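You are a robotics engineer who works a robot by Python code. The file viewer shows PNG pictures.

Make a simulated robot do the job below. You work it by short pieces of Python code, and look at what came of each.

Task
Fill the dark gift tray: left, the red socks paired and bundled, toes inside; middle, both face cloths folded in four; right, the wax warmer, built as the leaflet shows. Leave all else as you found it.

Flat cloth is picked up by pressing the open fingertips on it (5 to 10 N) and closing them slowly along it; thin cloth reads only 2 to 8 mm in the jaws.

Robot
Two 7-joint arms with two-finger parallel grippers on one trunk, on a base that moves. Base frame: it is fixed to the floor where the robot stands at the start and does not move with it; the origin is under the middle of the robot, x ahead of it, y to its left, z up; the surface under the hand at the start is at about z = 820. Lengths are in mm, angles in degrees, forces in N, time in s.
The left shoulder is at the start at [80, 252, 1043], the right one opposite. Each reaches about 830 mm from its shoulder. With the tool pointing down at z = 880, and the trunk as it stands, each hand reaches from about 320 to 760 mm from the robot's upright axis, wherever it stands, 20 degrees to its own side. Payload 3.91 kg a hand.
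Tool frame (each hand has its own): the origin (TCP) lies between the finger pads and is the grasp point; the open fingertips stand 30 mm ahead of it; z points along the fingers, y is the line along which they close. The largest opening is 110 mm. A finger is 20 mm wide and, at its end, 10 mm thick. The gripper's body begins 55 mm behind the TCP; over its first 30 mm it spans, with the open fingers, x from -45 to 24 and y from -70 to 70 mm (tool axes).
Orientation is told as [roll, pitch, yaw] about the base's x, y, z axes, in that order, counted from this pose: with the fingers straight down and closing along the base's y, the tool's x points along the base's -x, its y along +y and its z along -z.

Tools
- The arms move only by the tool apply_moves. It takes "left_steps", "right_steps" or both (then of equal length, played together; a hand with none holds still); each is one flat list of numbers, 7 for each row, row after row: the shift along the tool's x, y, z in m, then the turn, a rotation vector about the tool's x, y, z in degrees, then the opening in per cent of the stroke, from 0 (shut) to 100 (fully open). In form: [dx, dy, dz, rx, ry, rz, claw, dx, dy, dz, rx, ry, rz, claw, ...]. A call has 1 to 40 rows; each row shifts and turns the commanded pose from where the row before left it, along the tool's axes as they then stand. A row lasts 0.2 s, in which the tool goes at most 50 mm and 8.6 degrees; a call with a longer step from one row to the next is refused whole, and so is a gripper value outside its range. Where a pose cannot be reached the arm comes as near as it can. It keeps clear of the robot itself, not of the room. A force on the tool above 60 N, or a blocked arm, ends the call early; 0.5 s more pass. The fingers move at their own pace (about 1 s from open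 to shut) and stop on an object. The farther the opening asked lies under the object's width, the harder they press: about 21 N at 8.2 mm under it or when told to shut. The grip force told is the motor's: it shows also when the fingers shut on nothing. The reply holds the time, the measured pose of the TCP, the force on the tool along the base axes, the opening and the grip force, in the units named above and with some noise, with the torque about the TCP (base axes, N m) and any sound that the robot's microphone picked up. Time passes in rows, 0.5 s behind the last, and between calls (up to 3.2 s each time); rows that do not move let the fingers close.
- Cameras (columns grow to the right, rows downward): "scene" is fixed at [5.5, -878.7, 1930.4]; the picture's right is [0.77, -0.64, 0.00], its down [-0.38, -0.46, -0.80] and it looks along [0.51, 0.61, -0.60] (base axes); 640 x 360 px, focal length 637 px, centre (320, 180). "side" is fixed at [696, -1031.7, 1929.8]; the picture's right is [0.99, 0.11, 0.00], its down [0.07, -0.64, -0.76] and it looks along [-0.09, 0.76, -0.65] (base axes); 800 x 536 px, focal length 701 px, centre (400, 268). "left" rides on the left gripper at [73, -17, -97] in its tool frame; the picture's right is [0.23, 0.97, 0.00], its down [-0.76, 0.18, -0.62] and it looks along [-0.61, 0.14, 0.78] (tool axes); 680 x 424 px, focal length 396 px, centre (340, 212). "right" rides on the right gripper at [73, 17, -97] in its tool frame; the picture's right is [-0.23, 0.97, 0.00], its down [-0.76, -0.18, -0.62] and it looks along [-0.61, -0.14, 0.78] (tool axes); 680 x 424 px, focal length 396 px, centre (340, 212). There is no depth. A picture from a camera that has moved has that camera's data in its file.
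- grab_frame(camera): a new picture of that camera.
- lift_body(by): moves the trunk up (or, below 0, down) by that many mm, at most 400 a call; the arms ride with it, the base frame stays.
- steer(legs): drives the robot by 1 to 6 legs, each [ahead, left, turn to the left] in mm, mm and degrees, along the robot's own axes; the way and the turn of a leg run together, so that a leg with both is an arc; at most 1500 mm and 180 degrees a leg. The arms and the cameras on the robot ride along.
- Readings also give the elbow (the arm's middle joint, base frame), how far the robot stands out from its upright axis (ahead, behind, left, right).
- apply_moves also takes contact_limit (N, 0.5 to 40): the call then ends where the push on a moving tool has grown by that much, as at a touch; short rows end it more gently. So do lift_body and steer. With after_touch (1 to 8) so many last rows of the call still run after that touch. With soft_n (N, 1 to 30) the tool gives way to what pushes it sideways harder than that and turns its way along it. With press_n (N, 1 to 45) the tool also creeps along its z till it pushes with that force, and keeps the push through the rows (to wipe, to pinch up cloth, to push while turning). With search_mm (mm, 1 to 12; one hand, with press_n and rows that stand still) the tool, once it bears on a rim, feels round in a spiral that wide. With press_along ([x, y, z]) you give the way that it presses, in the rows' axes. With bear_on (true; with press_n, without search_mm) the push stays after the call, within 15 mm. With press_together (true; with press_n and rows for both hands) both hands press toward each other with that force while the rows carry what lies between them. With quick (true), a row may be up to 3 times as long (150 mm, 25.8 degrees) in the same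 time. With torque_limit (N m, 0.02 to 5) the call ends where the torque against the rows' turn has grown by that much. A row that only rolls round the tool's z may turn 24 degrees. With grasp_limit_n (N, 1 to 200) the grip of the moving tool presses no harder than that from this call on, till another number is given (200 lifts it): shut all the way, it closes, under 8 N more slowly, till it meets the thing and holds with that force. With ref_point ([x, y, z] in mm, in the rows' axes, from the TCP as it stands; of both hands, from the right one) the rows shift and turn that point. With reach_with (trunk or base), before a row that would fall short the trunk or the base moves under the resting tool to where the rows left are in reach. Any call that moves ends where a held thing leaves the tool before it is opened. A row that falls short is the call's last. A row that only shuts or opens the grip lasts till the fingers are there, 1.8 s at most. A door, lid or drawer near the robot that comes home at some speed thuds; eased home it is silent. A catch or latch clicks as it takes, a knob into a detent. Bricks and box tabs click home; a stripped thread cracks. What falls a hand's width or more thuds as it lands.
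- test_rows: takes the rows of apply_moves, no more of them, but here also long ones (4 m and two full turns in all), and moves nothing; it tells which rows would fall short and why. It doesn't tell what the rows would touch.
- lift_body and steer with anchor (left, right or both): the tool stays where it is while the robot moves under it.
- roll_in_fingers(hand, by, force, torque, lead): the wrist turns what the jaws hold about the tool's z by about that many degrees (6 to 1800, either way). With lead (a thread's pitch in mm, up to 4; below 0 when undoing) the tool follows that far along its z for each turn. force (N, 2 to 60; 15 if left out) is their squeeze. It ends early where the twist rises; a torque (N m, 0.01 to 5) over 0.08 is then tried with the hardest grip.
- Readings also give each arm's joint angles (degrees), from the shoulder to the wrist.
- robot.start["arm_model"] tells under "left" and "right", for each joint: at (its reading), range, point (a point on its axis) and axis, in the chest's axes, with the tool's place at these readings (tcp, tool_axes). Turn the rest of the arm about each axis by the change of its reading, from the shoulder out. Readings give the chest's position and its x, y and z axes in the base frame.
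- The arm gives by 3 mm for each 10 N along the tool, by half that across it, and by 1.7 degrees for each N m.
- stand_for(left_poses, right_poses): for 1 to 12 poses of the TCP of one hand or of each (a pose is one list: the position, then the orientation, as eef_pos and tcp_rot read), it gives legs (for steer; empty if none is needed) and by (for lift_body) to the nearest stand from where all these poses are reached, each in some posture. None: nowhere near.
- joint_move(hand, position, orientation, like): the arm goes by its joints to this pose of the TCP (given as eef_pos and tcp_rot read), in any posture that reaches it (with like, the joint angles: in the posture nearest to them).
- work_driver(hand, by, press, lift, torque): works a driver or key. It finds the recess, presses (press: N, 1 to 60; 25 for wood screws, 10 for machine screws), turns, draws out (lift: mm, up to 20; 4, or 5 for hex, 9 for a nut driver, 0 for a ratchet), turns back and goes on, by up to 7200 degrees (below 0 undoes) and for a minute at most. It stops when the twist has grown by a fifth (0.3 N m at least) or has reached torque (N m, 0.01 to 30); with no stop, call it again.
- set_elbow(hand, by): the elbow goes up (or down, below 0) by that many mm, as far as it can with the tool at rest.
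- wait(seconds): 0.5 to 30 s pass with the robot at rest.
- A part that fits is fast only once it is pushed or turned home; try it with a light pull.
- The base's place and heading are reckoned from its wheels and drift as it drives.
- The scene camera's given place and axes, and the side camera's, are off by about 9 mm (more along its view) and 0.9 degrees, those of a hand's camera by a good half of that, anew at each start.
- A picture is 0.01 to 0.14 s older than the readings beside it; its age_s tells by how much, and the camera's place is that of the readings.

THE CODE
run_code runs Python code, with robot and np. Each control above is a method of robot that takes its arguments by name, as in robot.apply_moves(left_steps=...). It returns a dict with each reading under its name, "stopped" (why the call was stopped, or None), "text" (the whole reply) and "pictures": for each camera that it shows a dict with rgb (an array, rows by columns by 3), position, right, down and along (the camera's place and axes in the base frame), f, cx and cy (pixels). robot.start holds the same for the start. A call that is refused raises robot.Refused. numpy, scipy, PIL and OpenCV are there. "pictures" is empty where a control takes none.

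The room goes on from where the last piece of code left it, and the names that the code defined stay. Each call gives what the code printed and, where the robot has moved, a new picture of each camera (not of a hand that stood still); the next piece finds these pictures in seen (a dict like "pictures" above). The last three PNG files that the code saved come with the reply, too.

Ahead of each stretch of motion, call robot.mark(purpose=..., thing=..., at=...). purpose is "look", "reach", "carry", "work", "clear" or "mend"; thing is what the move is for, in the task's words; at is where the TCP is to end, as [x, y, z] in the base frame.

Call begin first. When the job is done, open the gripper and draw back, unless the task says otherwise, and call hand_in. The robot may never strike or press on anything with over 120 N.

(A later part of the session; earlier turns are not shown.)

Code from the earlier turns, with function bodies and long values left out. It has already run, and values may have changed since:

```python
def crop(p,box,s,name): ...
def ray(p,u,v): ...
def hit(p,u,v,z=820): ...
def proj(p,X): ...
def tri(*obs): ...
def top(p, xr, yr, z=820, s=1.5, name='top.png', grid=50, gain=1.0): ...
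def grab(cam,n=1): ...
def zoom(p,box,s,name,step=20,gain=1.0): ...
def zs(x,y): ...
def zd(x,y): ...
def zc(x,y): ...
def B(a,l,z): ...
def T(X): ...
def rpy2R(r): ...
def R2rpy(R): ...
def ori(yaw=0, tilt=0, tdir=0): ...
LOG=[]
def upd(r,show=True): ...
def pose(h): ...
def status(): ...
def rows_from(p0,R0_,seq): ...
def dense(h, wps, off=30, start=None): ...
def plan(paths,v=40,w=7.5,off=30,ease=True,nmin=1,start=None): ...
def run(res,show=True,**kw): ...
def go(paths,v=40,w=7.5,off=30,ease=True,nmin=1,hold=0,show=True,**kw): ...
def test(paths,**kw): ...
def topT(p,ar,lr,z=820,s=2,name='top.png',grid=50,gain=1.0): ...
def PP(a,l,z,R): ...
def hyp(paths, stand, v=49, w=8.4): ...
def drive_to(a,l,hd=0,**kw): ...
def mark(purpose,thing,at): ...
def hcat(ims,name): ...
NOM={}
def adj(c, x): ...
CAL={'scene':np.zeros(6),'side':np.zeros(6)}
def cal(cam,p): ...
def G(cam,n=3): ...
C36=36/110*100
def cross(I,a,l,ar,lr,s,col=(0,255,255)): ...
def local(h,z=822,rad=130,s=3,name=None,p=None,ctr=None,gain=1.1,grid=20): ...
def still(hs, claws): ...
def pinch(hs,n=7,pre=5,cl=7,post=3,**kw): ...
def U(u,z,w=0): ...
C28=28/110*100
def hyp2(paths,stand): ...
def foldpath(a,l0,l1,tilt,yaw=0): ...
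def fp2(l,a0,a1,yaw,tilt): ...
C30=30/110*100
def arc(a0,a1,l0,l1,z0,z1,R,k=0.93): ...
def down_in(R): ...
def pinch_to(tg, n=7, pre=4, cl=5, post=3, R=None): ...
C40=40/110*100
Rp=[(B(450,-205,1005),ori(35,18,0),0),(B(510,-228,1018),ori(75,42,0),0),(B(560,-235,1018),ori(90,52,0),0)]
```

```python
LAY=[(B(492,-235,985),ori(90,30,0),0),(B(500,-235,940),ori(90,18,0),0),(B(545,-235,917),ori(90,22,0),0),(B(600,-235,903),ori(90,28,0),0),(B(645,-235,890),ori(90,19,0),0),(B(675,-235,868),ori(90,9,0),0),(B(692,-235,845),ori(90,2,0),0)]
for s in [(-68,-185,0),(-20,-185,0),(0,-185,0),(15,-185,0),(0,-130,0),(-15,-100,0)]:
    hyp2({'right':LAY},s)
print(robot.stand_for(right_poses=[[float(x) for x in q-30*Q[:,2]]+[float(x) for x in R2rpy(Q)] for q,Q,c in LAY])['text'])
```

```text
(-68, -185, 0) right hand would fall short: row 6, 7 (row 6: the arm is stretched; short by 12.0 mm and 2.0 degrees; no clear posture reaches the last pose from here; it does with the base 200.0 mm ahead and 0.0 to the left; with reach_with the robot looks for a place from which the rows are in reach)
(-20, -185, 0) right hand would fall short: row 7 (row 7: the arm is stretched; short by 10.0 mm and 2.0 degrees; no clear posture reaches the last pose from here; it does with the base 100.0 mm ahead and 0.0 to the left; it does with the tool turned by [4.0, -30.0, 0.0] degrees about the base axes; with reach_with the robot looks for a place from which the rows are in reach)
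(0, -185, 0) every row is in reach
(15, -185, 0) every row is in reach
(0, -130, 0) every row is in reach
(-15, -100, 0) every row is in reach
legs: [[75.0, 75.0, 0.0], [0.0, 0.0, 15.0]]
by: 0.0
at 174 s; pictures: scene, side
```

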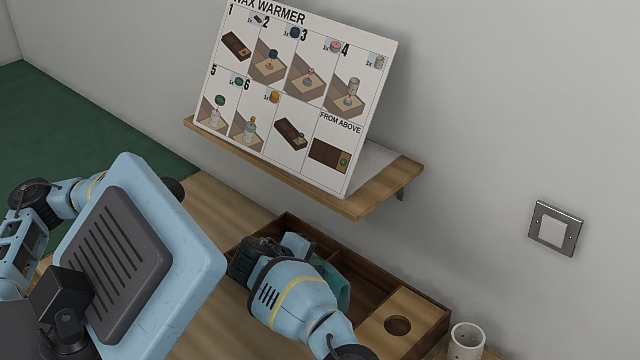

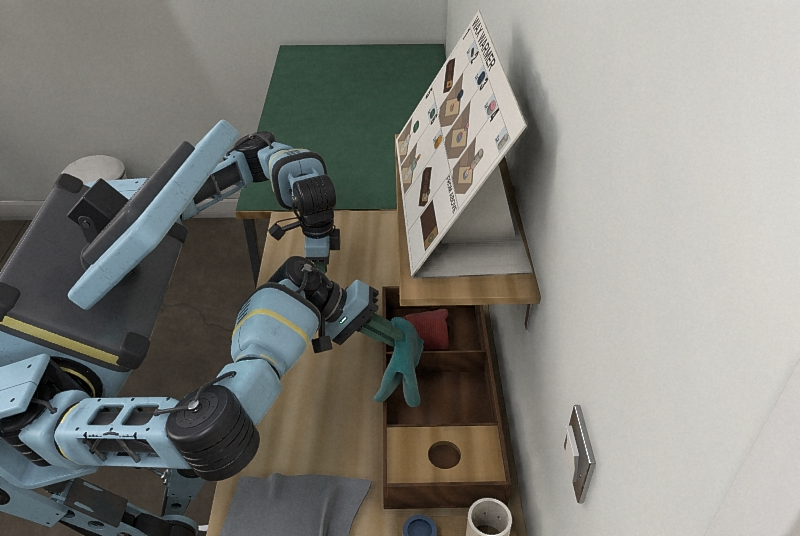

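```python
pr=cal('right',LOG[-2]['pictures']['right'])
print('divider',T(hit(pr,441,245,890)).round(0),'insert edge',T(hit(pr,219,279,890)).round(0),'tray FR',T(hit(pr,64,294,890)).round(0),T(hit(pr,104,237,821)).round(0))
r=go({'right':[(B(500,-243,1012),ori(90,38,0),0),(B(425,-250,968),ori(90,15,0),0)]},v=28,show=False)
r=drive_to(7,-170)
hcat([zoom(G('side',4),(300,270,480,460),4.5,None,0,1.6),zoom(G('scene',4),(220,210,400,360),4.5,None,0,1.6)],'a.png')
```

```text
Traceback (most recent call last):
  File "code61", line 2, in <module>
    pr=cal('right',LOG[-2]['pictures']['right'])
                   ~~~~~~~~~~~~~~~~~~~^^^^^^^^^
KeyError: 'right'
at 174 s; pictures: none, as the robot has not moved
```

```python
print([ (i,list(x['pictures'].keys())) for i,x in enumerate(LOG[-4:])])
p_=np.array([409.1,-189.6,1002.1]);Rr_=rpy2R([-0.4,-0.2,8.1])
def cam_at(h,tcpT,R):
    c=adj(NOM[h],CAL[h]);d=dict(c);d['position']=B(*tcpT)+R@c['position']
    for k in ('right','down','along'): d[k]=R@c[k]
    return d
pr=cam_at('right',p_,Rr_)
print('divider',T(hit(pr,441,245,890)).round(0),'insert edge',T(hit(pr,219,279,890)).round(0),'tray FR',T(hit(pr,64,294,890)).round(0),T(hit(pr,104,237,821)).round(0))
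r=go({'right':[(B(500,-243,1012),ori(90,38,0),0),(B(425,-250,968),ori(90,15,0),0)]},v=28,show=False)
r=drive_to(7,-170)
hcat([zoom(G('side',4),(300,270,480,460),4.5,None,0,1.6),zoom(G('scene',4),(220,210,400,360),4.5,None,0,1.6)],'a.png')
```

```text
[(0, []), (1, []), (2, []), (3, [])]
divider [ 539. -146.  890.] insert edge [ 539. -312.  890.] tray FR [ 529. -439.  890.] [ 531. -441.  821.]
leg [75.  14.6 -0.3]
t 177.2 stopped: None base [32.9, -166.5, 7.9] chest z 1056.9
  left tcpT [474.   51.1 950. ] tipT [474.1  51.1 920. ] rpy [-0.1, -0.1, 8.0] F [0.0, -0.1, -0.5] gap 35.8 grip 0.0 elbT [ 327.  313. 1068.] q [127, 49, -78, 114, -82, 102, -114]
  right tcpT [ 489.7 -237.5  998. ] tipT [ 497.4 -237.5  969. ] rpy [-14.9, 0.1, 97.8] F [0.1, 0.0, 0.0] gap 7.0 grip 8.9 elbT [ 381. -538. 1150.] q [142, 25, -88, 108, 95, -92, -7]
at 179 s; pictures: scene, right, left, side, a.png
```

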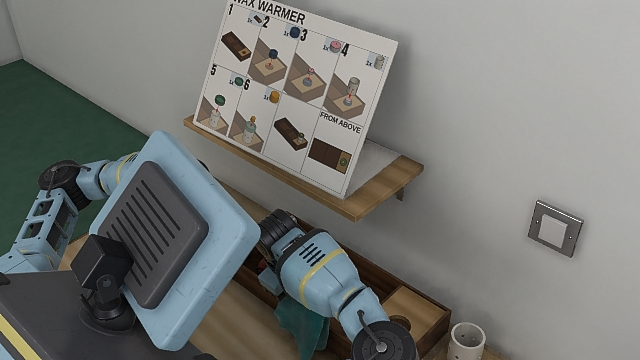

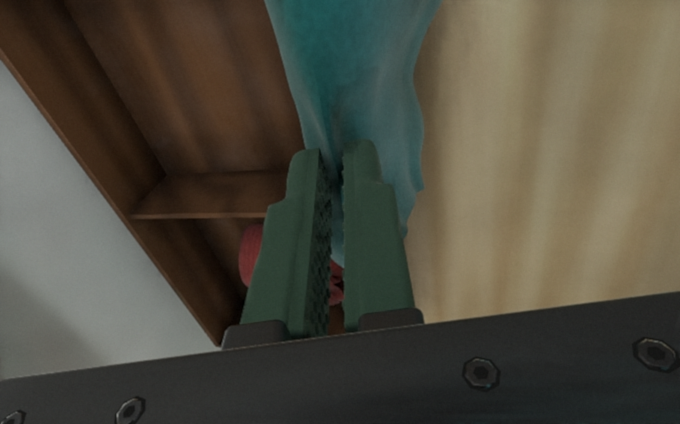

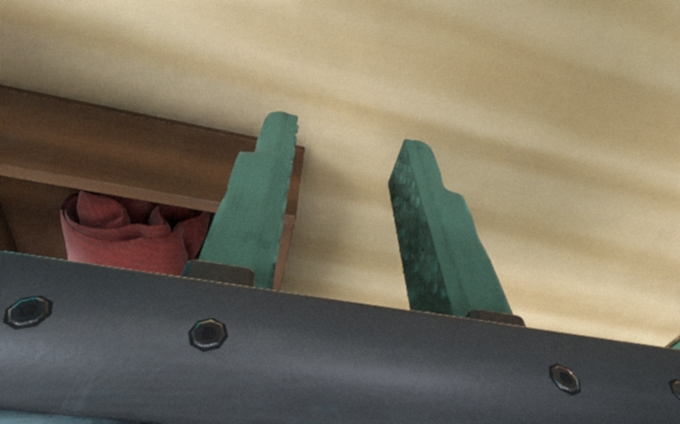

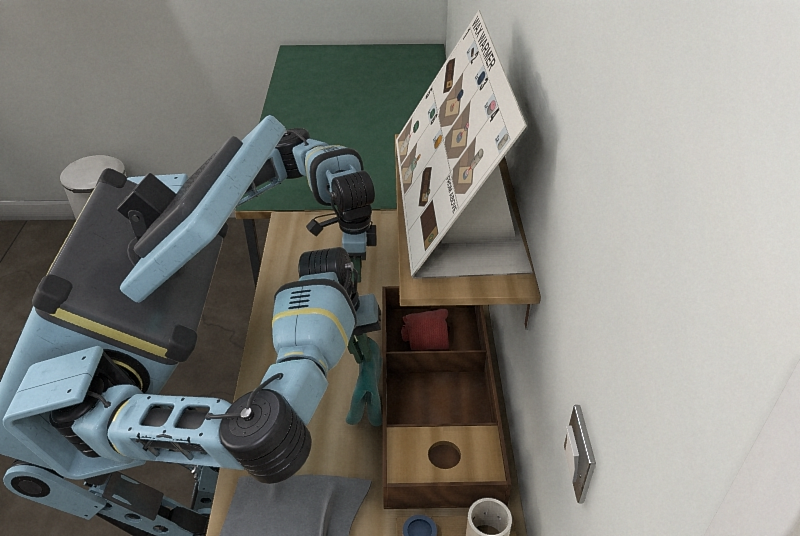

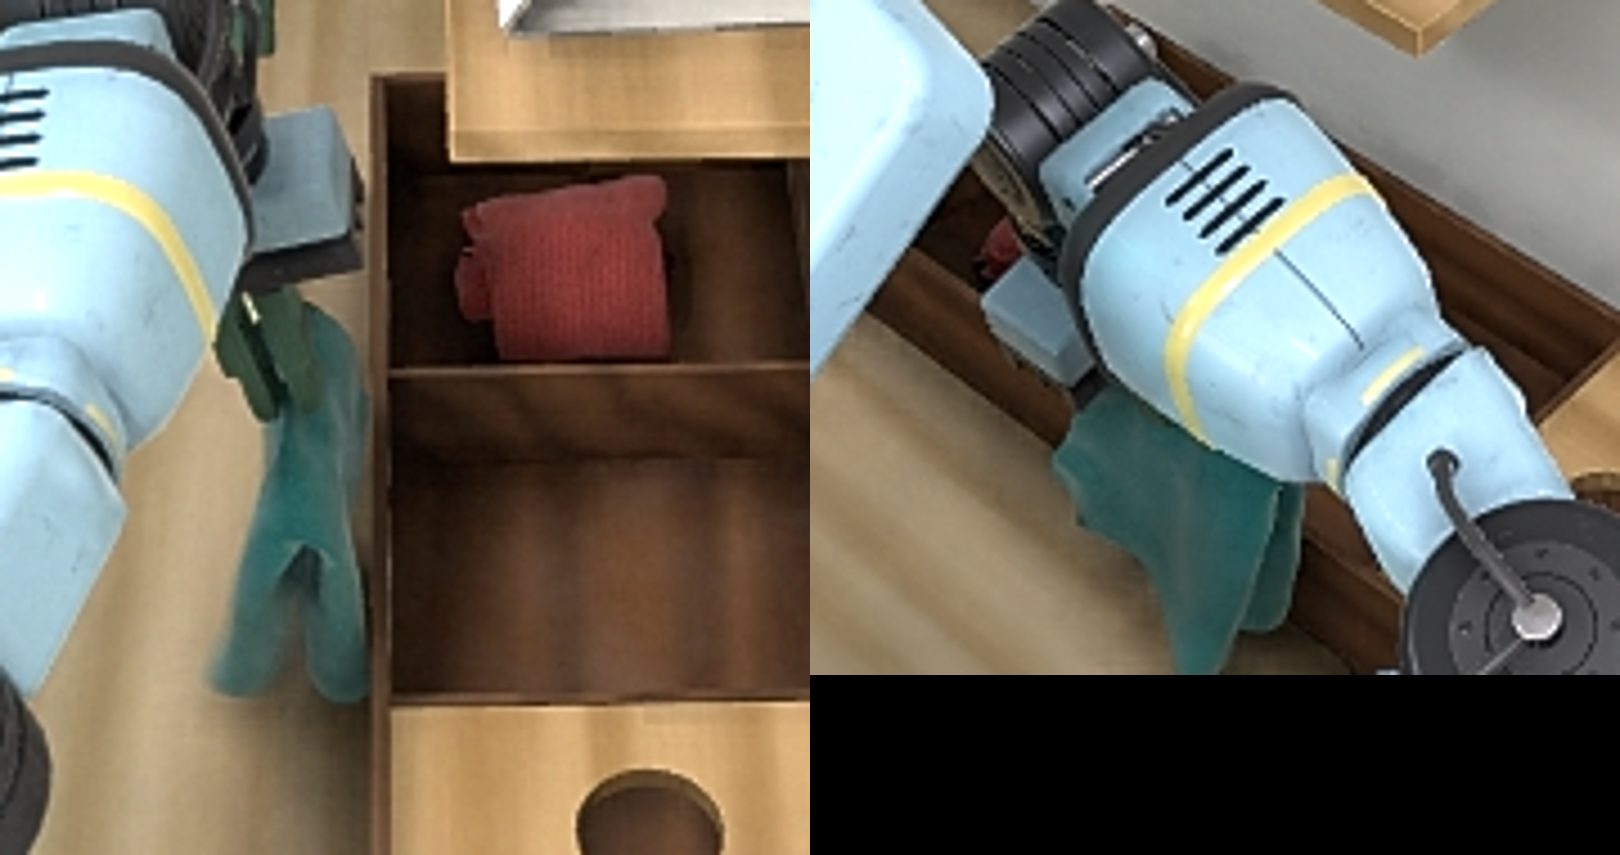

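```python
gr=G('right',2)
print('divider',T(hit(gr,133,216,890)).round(0),T(hit(gr,265,214,890)).round(0),'floor',T(hit(gr,167,175,828)).round(0))
Rp=[(B(508,-231,938),ori(90,18,0),0),(B(548,-229,917),ori(90,23,0),0),(B(605,-229,903),ori(90,28,0),0)]
r=go({'right':Rp},v=16)
hcat([zoom(G('side',4),(300,290,500,460),4,None,0,1.6),zoom(G('right',3),(100,0,680,330),1.5,None,0,1.6)],'a.png')
```

```text
divider [ 718. -147.  890.] [ 595. -148.  890.] floor [ 728. -144.  828.]
t 181.2 stopped: None base [33.2, -166.4, 7.9] chest z 1057.0
  left tcpT [474.8  51.3 949.8] tipT [474.8  51.3 919.8] rpy [-0.1, -0.1, 8.0] F [-0.1, 0.1, -0.4] gap 35.8 grip 0.0 elbT [ 328.  314. 1068.] q [127, 49, -78, 114, -82, 102, -114]
  right tcpT [ 591.8 -229.   928.8] tipT [ 605.8 -229.1  902.3] rpy [-27.8, 0.1, 97.9] F [0.4, 0.5, 0.3] gap 7.0 grip 8.5 elbT [ 400. -519. 1108.] q [135, 22, -96, 99, 73, -81, -11]
  >> right joints allow a turn about the tool's z of: [200.0, -160.0]
at 181 s; pictures: scene, right, side, a.png
```

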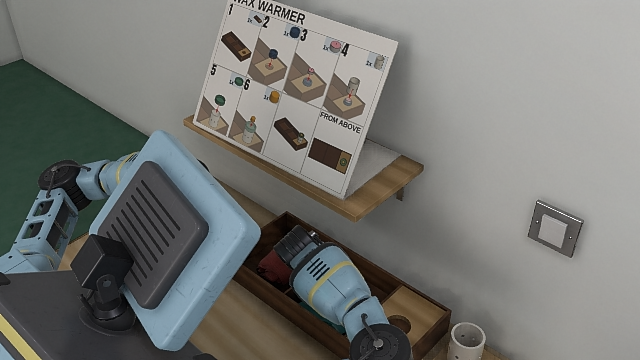

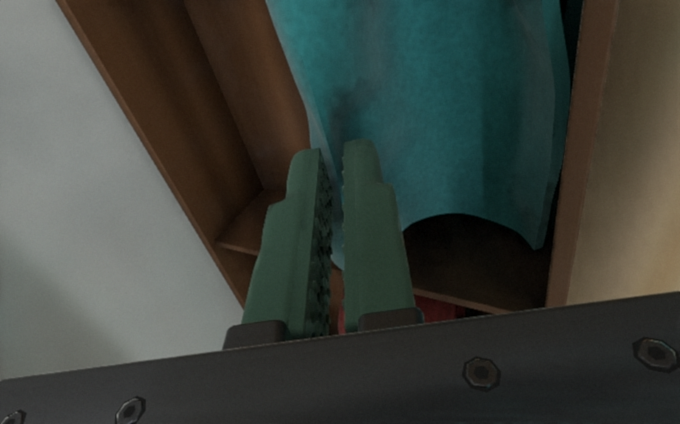

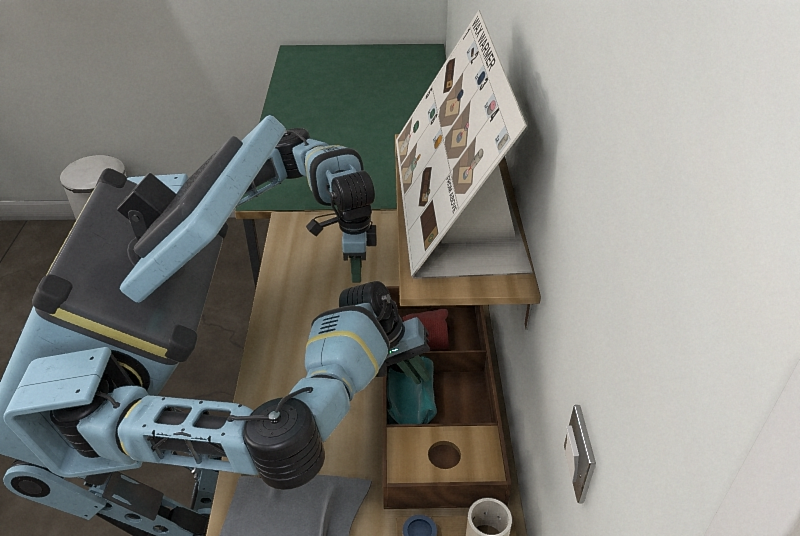

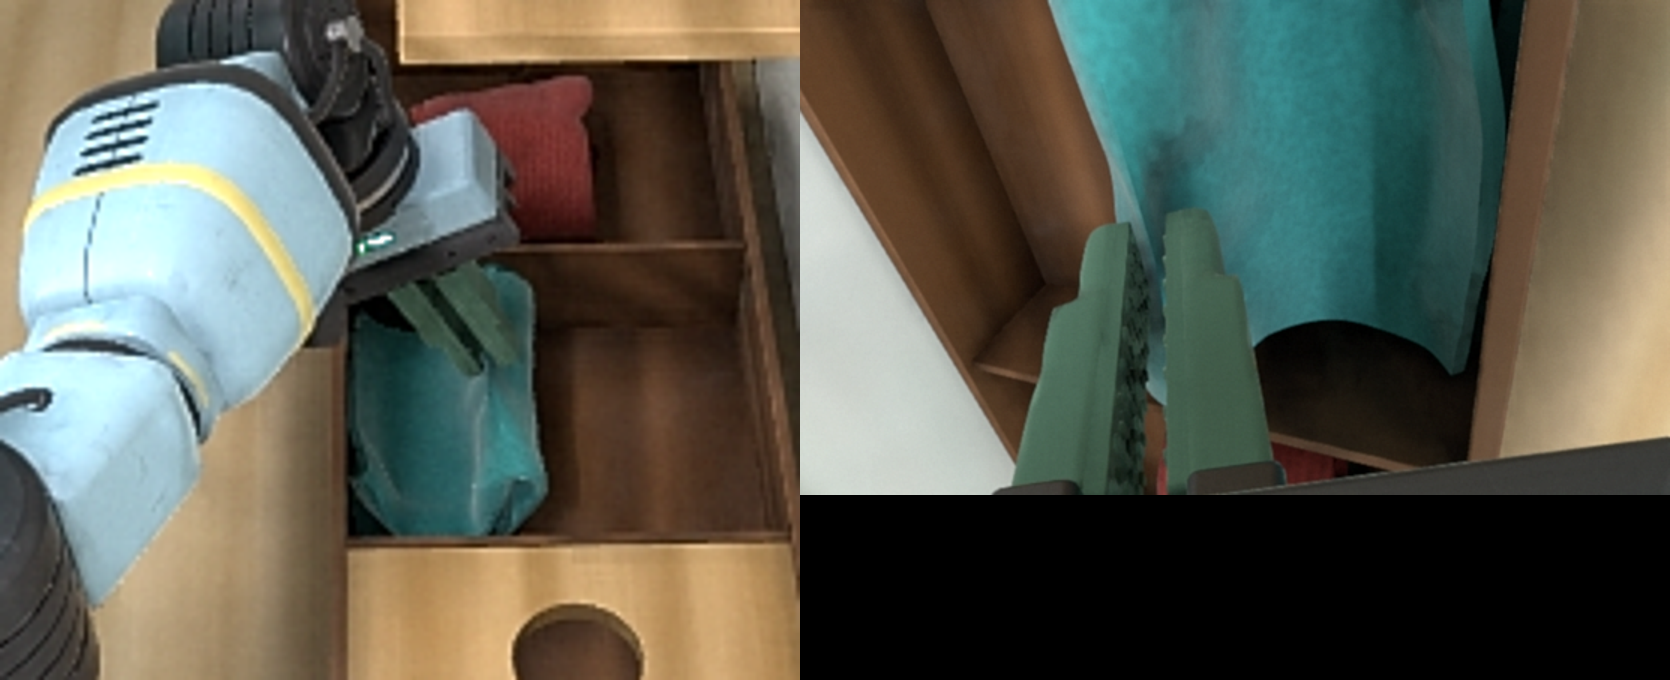

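```python
Rp=[(B(645,-229,888),ori(90,19,0),0),(B(674,-229,866),ori(90,9,0),0),(B(688,-229,847),ori(90,2,0),0)]
test({'right':Rp})
r=go({'right':Rp},v=12,w=4)
hcat([zoom(G('side',4),(340,290,520,460),4.4,None,0,1.7),zoom(G('right',3),(100,0,680,330),1.5,None,0,1.6)],'a.png')
local('right',838,rad=120,s=3.3,ctr=(640,-230,0),name='b.png',gain=1.5)
```

```text
every row is in reach
t 183.8 stopped: None base [33.2, -166.4, 7.9] chest z 1056.9
  left tcpT [474.7  51.2 949.9] tipT [474.7  51.2 919.9] rpy [-0.1, -0.1, 8.0] F [-0.2, -0.1, -0.3] gap 35.8 grip 0.1 elbT [ 328.  314. 1068.] q [127, 49, -78, 114, -82, 102, -114]
  right tcpT [ 687.3 -228.1  878.3] tipT [ 688.6 -228.   848.3] rpy [-2.4, -0.1, 98.1] F [0.2, -0.3, 0.7] gap 6.7 grip 8.0 elbT [ 418. -394. 1062.] q [126, 0, -93, 38, 93, -89, -52]
  >> right joints allow a turn about the tool's z of: [220.0, -120.0]
at 184 s; pictures: scene, right, side, a.png, b.png
```

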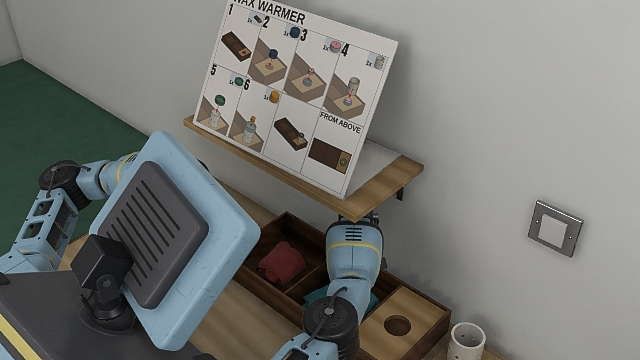

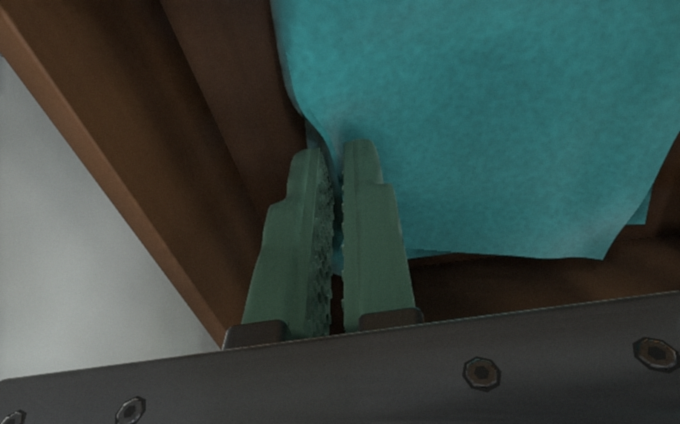

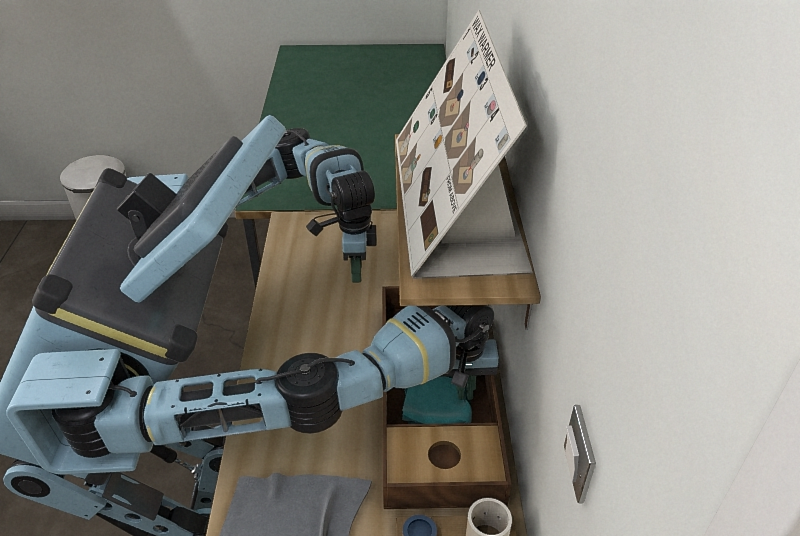

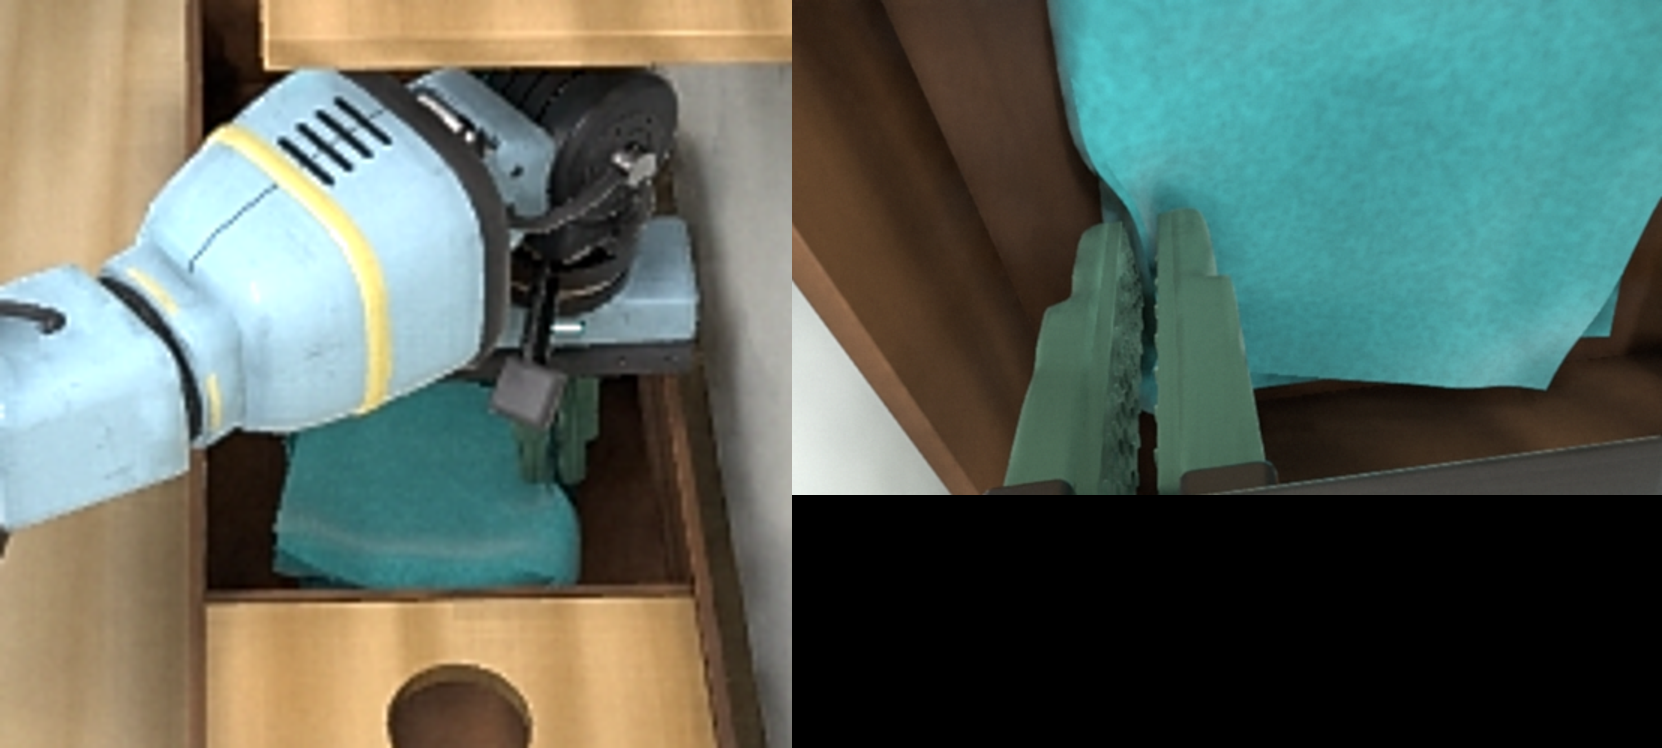

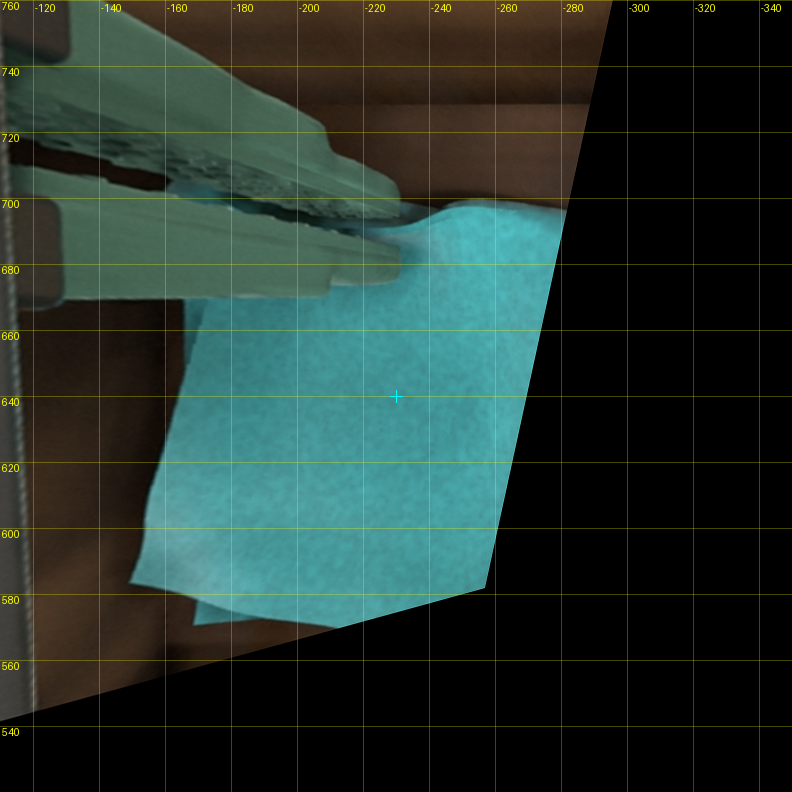

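```python
mark('clear','face cloths',B(480,-240,970))
r=run(plan({'right':[(B(694,-229,848),None,20)]},v=2,ease=False),show=False)
r=go({'right':[(B(692,-229,875),ori(90,6,0),20),(B(660,-229,898),ori(90,22,0),20),(B(600,-232,912),ori(85,30,0),25),(B(520,-238,935),ori(45,20,0),30),(B(490,-245,945),ori(10,5,0),C36)]},v=30)
hcat([zoom(G('side',4),(370,330,510,440),6,None,0,1.7),zoom(G('right',3),(100,50,600,380),1.6,None,0,1.6)],'a.png')
```

```text
t 188.7 stopped: None base [33.2, -166.4, 7.9] chest z 1056.6
  left tcpT [474.6  51.1 950. ] tipT [474.7  51.1 920. ] rpy [-0.1, -0.1, 8.0] F [0.0, 0.4, -0.6] gap 35.8 grip 0.0 elbT [ 328.  314. 1068.] q [127, 49, -78, 114, -81, 102, -114]
  right tcpT [ 487.9 -245.9  976.3] tipT [ 490.4 -245.8  946.4] rpy [-0.6, -4.7, 17.9] F [0.3, -0.3, -0.1] gap 34.6 grip 0.0 elbT [ 387. -541. 1128.] q [138, 26, -87, 104, 101, -94, 69]
  >> right joints allow a turn about the tool's z of: [110.0, -240.0]
at 189 s; pictures: scene, right, side, a.png
```

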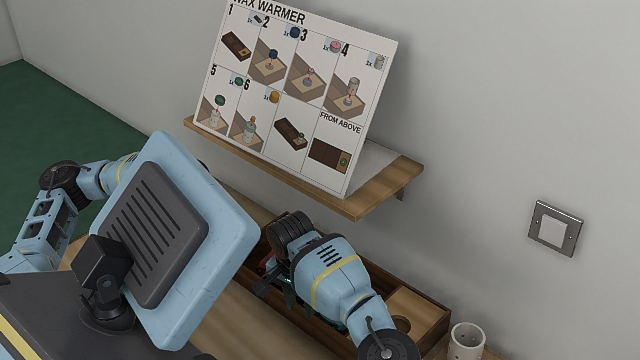

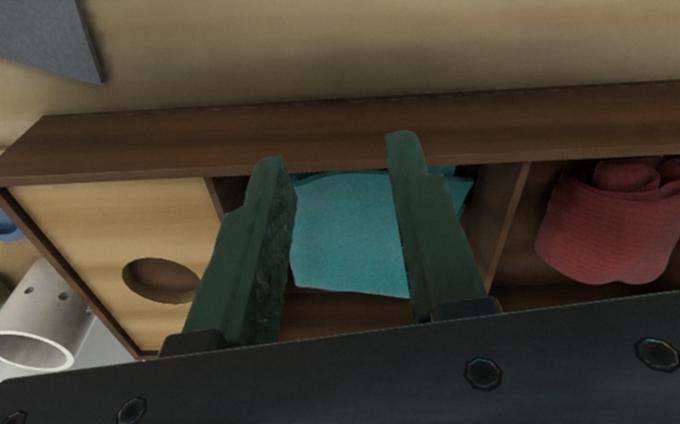

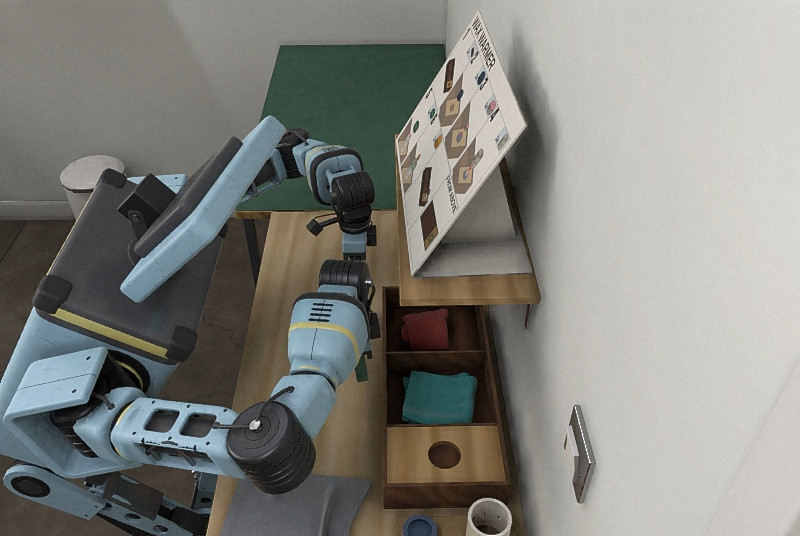

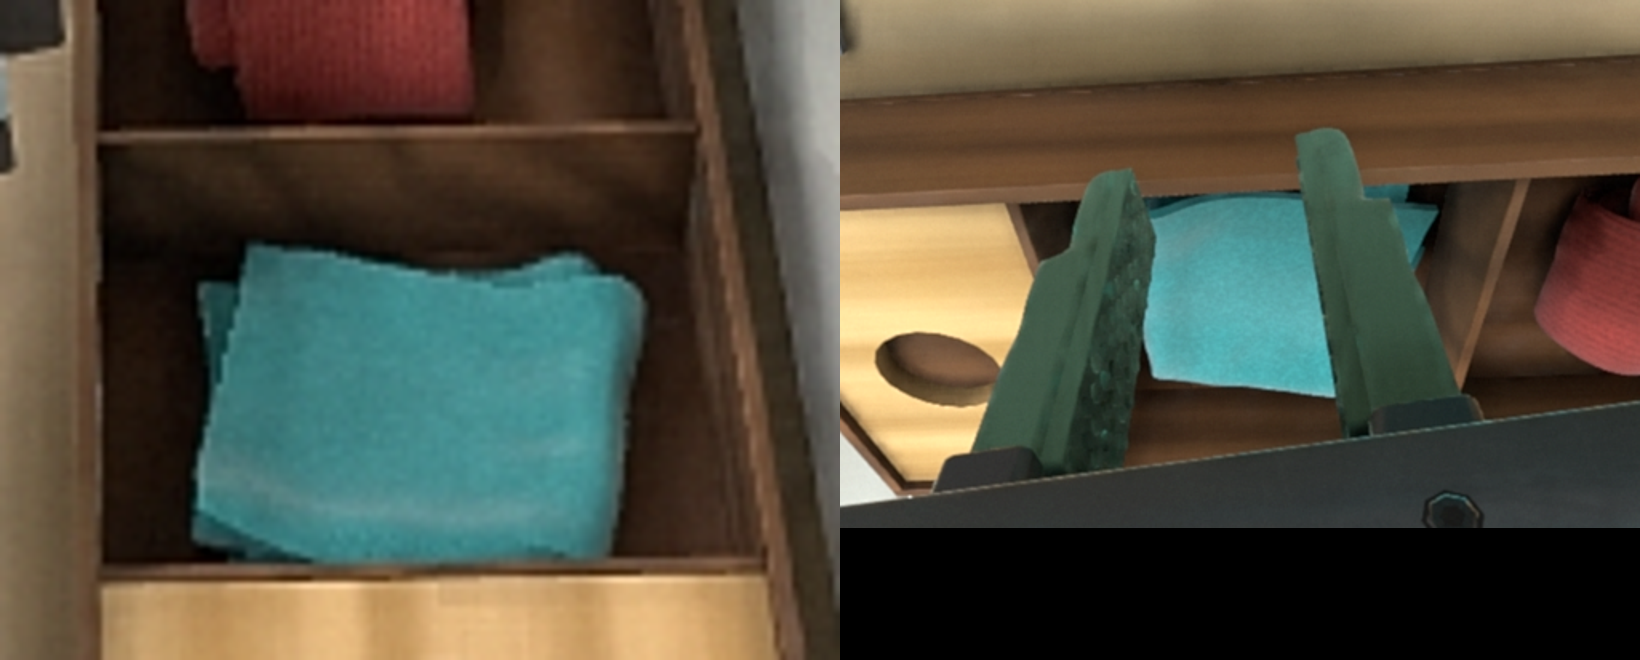

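```python
mark('reach','face cloths',B(318,-580,1005))
r=go({'left':[(B(375,-85,975),ori(0),C36)],'right':[(B(375,-300,975),ori(0),C36)]},v=35,show=False)
r=drive_to(-60,-450)
gl,gr=G('left',4),G('right',4)
hcat([topT(gl,(220,620),(-690,-330),z=826,s=2.2,name=None,gain=1.2),topT(gr,(220,620),(-690,-330),z=823,s=2.2,name=None,gain=1.3)],'a.png')
```

```text
leg [-6.950e+01 -2.807e+02  1.000e-01]
t 193.5 stopped: None base [2.4, -454.7, 7.7] chest z 1057.4
  left tcpT [ 305.6 -367.9 1004.5] tipT [ 305.6 -367.9  974.5] rpy [0.0, -0.1, 7.9] F [0.0, -0.2, -0.3] gap 35.8 grip 0.0 elbT [ 310.  -65. 1134.] q [139, 29, -78, 122, -68, 99, -84]
  right tcpT [ 305.1 -583.  1004.2] tipT [ 305.2 -583.1  974.2] rpy [-0.2, -0.1, 8.3] F [0.3, -0.8, -0.3] gap 34.6 grip 0.0 elbT [ 278. -885. 1147.] q [143, 38, -82, 126, 115, -97, 90]
at 193 s; pictures: scene, right, left, side, a.png
```

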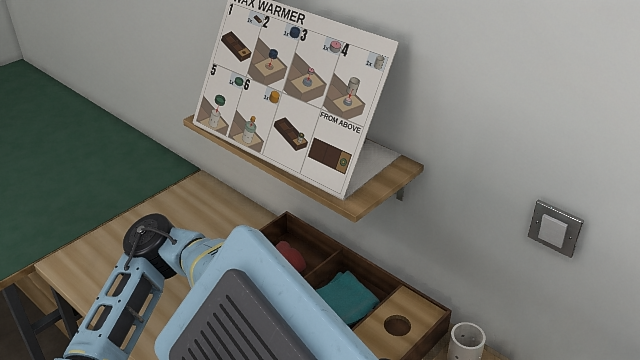

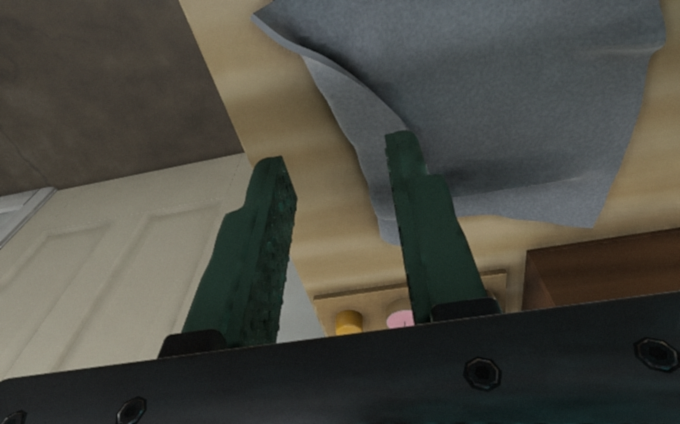

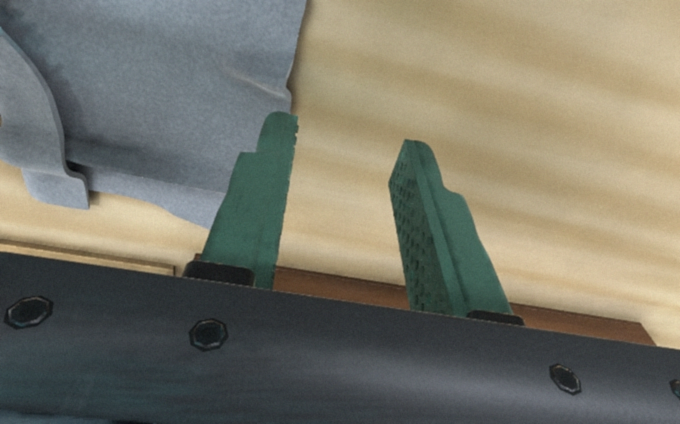

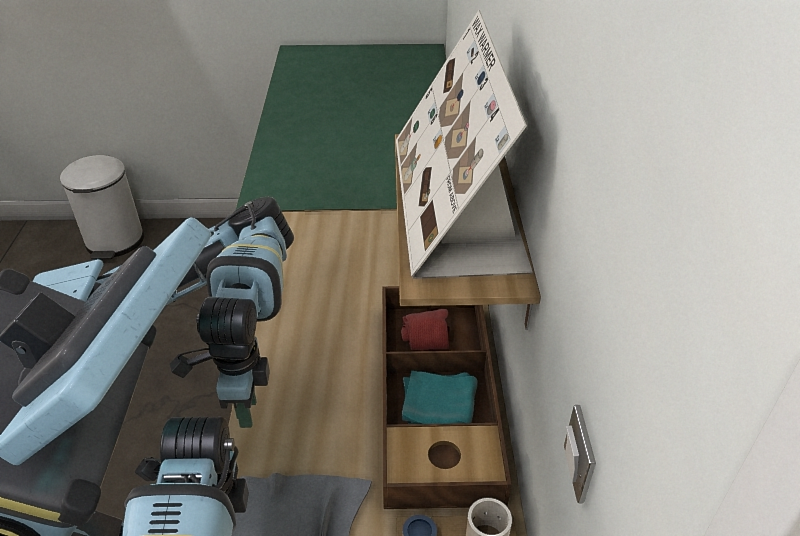

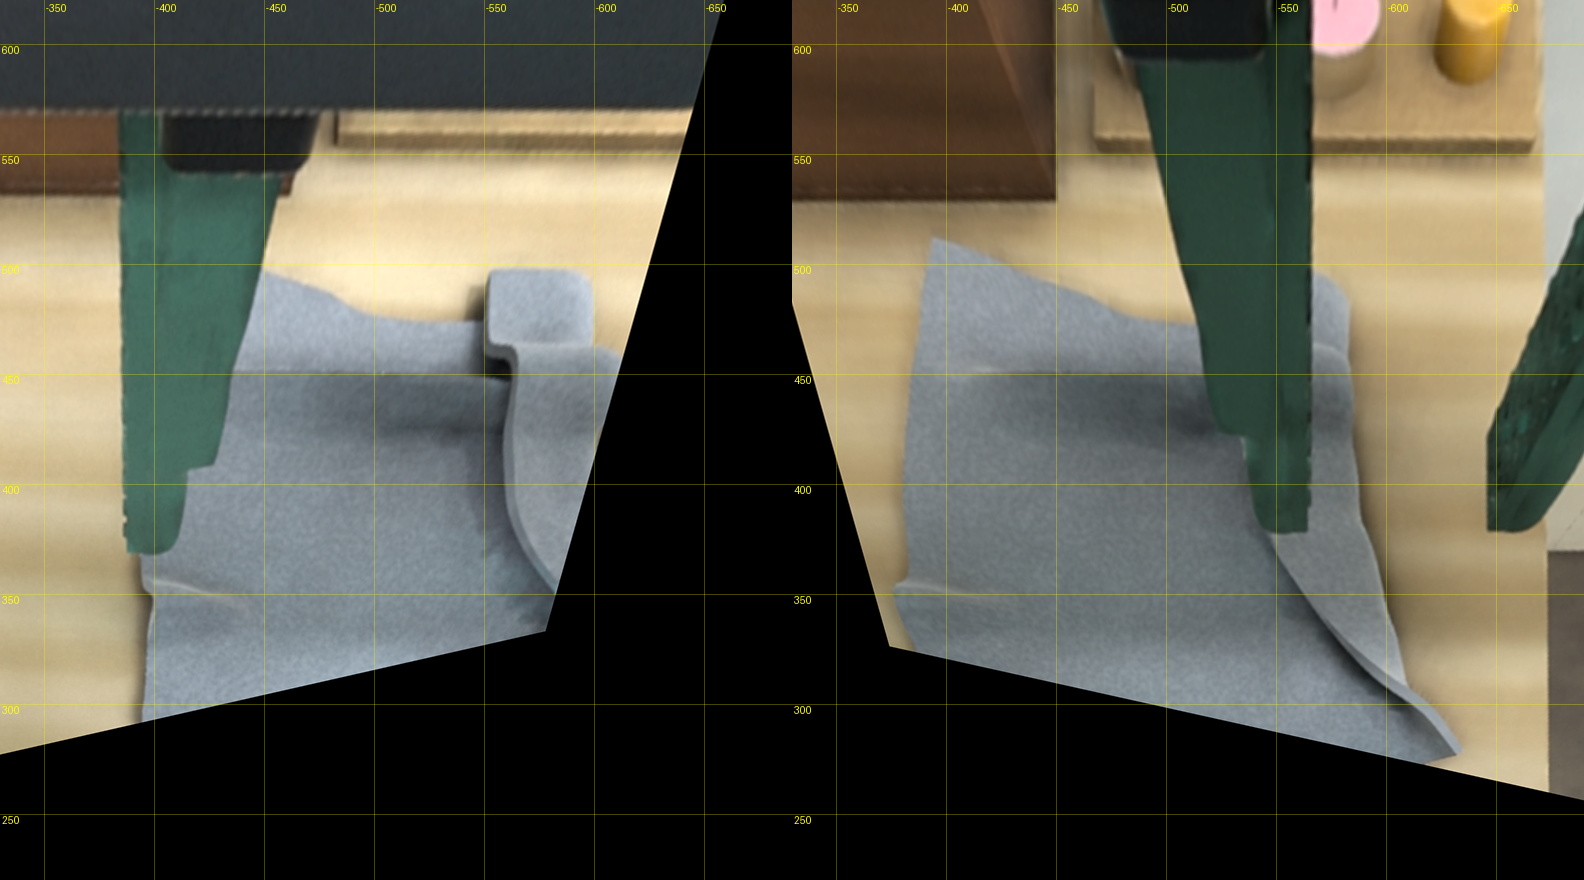

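```python
Lp=[(B(303,-392,930),ori(45),C30),(B(300,-412,880),ori(90),C30)]
Rp=[(B(298,-588,930),ori(45),C30),(B(293,-592,880),ori(90),C30)]
up=lambda l:[(B(300,l,828),ori(90),0),(B(350,l,950),ori(90),0),(B(380,l,1075),ori(90),0),(B(320,l+45,1055),ori(90),0),(B(490,l+45,920),ori(90),0),(B(385,l+45,838),ori(90),0)]
test({'left':Lp+up(-412),'right':Rp+up(-592)},v=49,w=8.4) if False else hyp2({'left':Lp+up(-412),'right':Rp+up(-592)},(-60.9,-450.6,-0.3))
mark('reach','face cloths',B(293,-592,855))
r=go({'left':Lp,'right':Rp},v=35)
gl,gr=G('left',4),G('right',4)
hcat([local('left',827,p=gl,rad=100,s=4,ctr=(320,-420,0)),local('right',824,p=gr,rad=100,s=4,ctr=(320,-570,0))],'a.png')
```

```text
(-60.9, -450.6, -0.3) every row is in reach
t 196.6 stopped: None base [2.4, -454.3, 7.7] chest z 1057.6
  left tcpT [ 299.5 -410.8  910.2] tipT [ 299.5 -410.8  880.2] rpy [0.1, 0.0, 97.9] F [0.1, 0.3, -0.3] gap 29.8 grip 0.1 elbT [ 328. -105. 1129.] q [138, 22, -94, 123, -77, 84, 10]
  right tcpT [ 292.8 -590.6  909.7] tipT [ 292.8 -590.6  879.7] rpy [-0.1, 0.0, 98.0] F [0.0, -0.7, -0.5] gap 31.7 grip 0.1 elbT [ 288. -897. 1062.] q [125, 40, -81, 134, 98, -96, 5]
  >> left joints allow a turn about the tool's z of: [180.0, -170.0]
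  >> right joints allow a turn about the tool's z of: [170.0, -170.0]
at 197 s; pictures: scene, right, left, side, a.png
```

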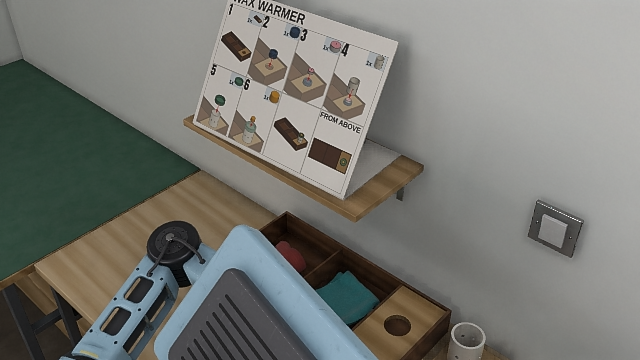

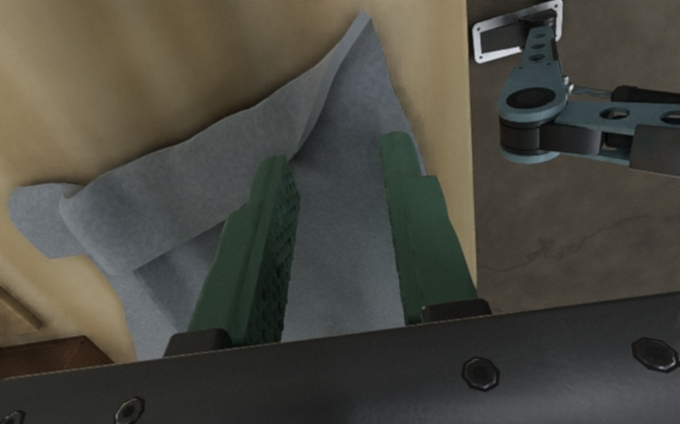

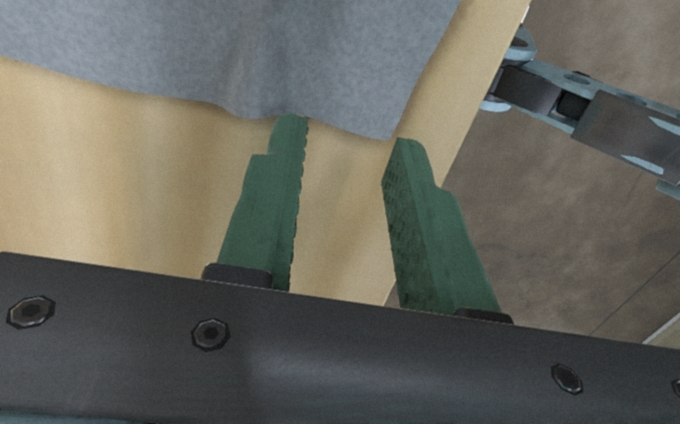

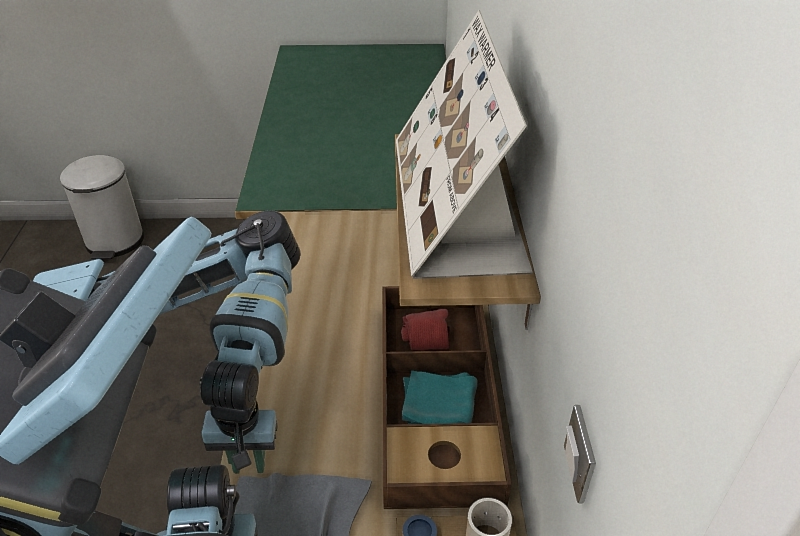

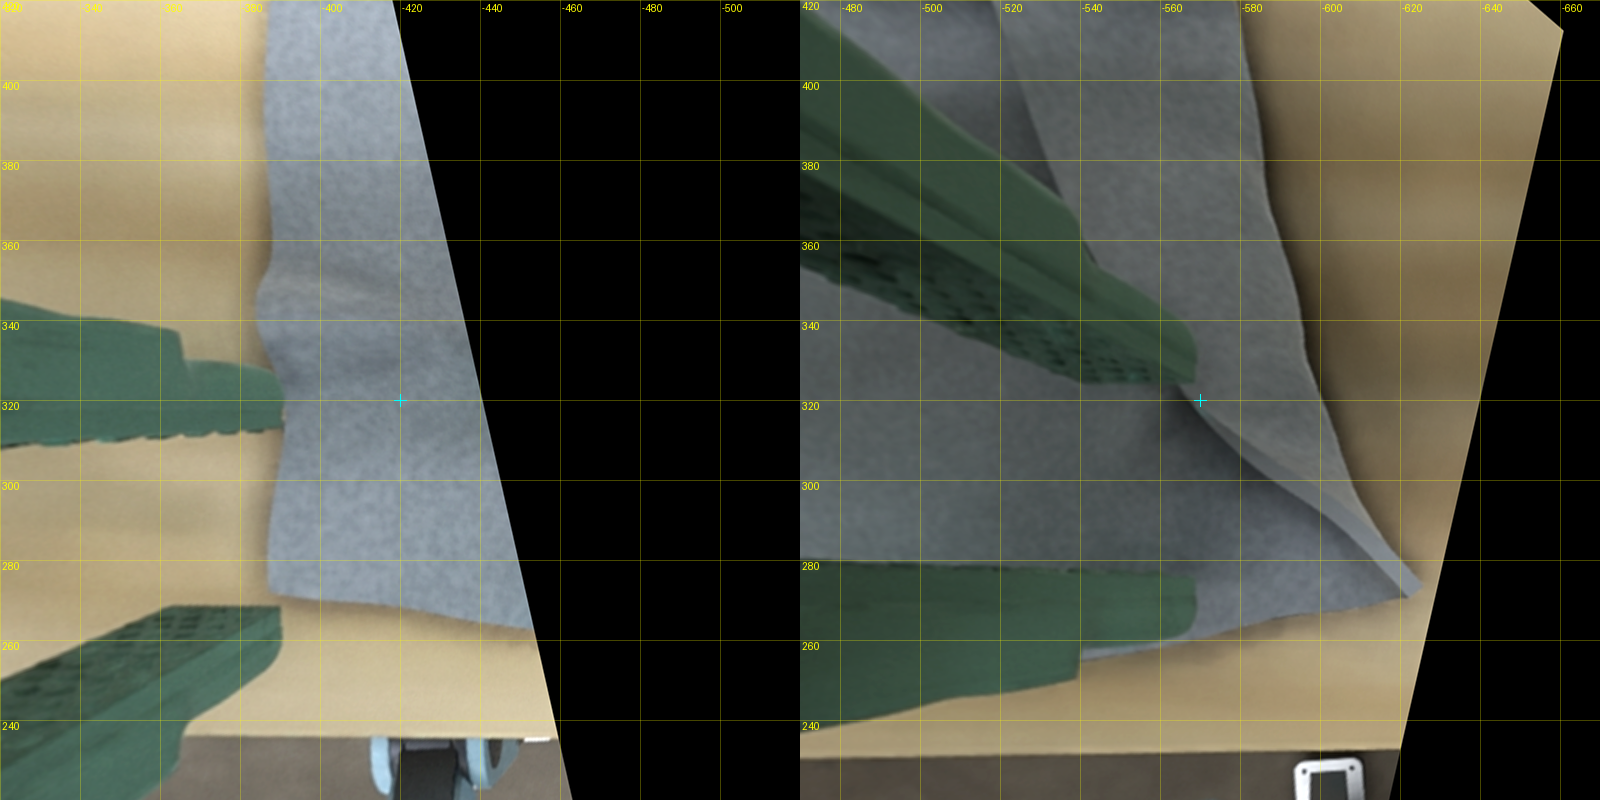

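```python
r=go({'left':[(B(294,-407,832),ori(90),C30)],'right':[(B(288,-572,862),ori(90),C28),(B(284,-566,829),ori(90),C28)]} if False else {'left':[(B(296,-408,862),ori(90),C30),(B(294,-407,831),ori(90),C30)],'right':[(B(286,-570,864),ori(90),C28),(B(284,-566,829),ori(90),C28)]},v=22,show=False)
r=pinch_to({'left':(0,0,0)},n=7,pre=4,cl=3,post=2)
r=go({'right':[(B(284,-580,827),ori(90),C28),(B(287,-618,827),ori(90),C28)]},v=10,ease=False)
gr=G('right',4)
hcat([local('right',824,p=gr,rad=100,s=4,ctr=(320,-590,0),gain=1.3),zoom(gr,(100,0,600,300),1.6,None,0,1.4)],'a.png')
```

```text
t 205.1 stopped: None base [2.4, -454.3, 7.7] chest z 1058.5
  left tcpT [ 294.7 -407.4  856.1] tipT [ 294.9 -407.5  826.1] rpy [-0.5, 0.3, 98.3] F [0.2, -0.6, 7.0] gap 8.0 grip 2.8 elbT [ 334. -105. 1103.] q [134, 22, -100, 126, -86, 79, 14]
  right tcpT [ 283.5 -565.7  859.5] tipT [ 283.6 -565.7  829.5] rpy [-0.1, 0.0, 98.0] F [0.1, -0.6, -0.1] gap 28.8 grip 0.0 elbT [ 302. -874. 1037.] q [121, 36, -87, 135, 90, -92, 9]
  >> left joints allow a turn about the tool's z of: [180.0, -160.0]
t 206.7 stopped: None base [2.4, -454.3, 7.7] chest z 1058.5
  left tcpT [ 294.7 -407.4  856.1] tipT [ 294.9 -407.5  826.1] rpy [-0.5, 0.3, 98.3] F [0.6, -0.4, 6.8] gap 8.0 grip 2.9 elbT [ 334. -105. 1103.] q [134, 22, -100, 126, -86, 79, 14]
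  right tcpT [ 286.4 -618.3  857.4] tipT [ 286.5 -618.2  827.4] rpy [-0.1, -0.1, 98.0] F [0.2, -0.5, -0.1] gap 28.8 grip 0.1 elbT [ 265. -926. 1034.] q [120, 47, -86, 138, 89, -92, 2]
  >> right joints allow a turn about the tool's z of: [170.0, -170.0]
at 207 s; pictures: scene, right, left, side, a.png
```

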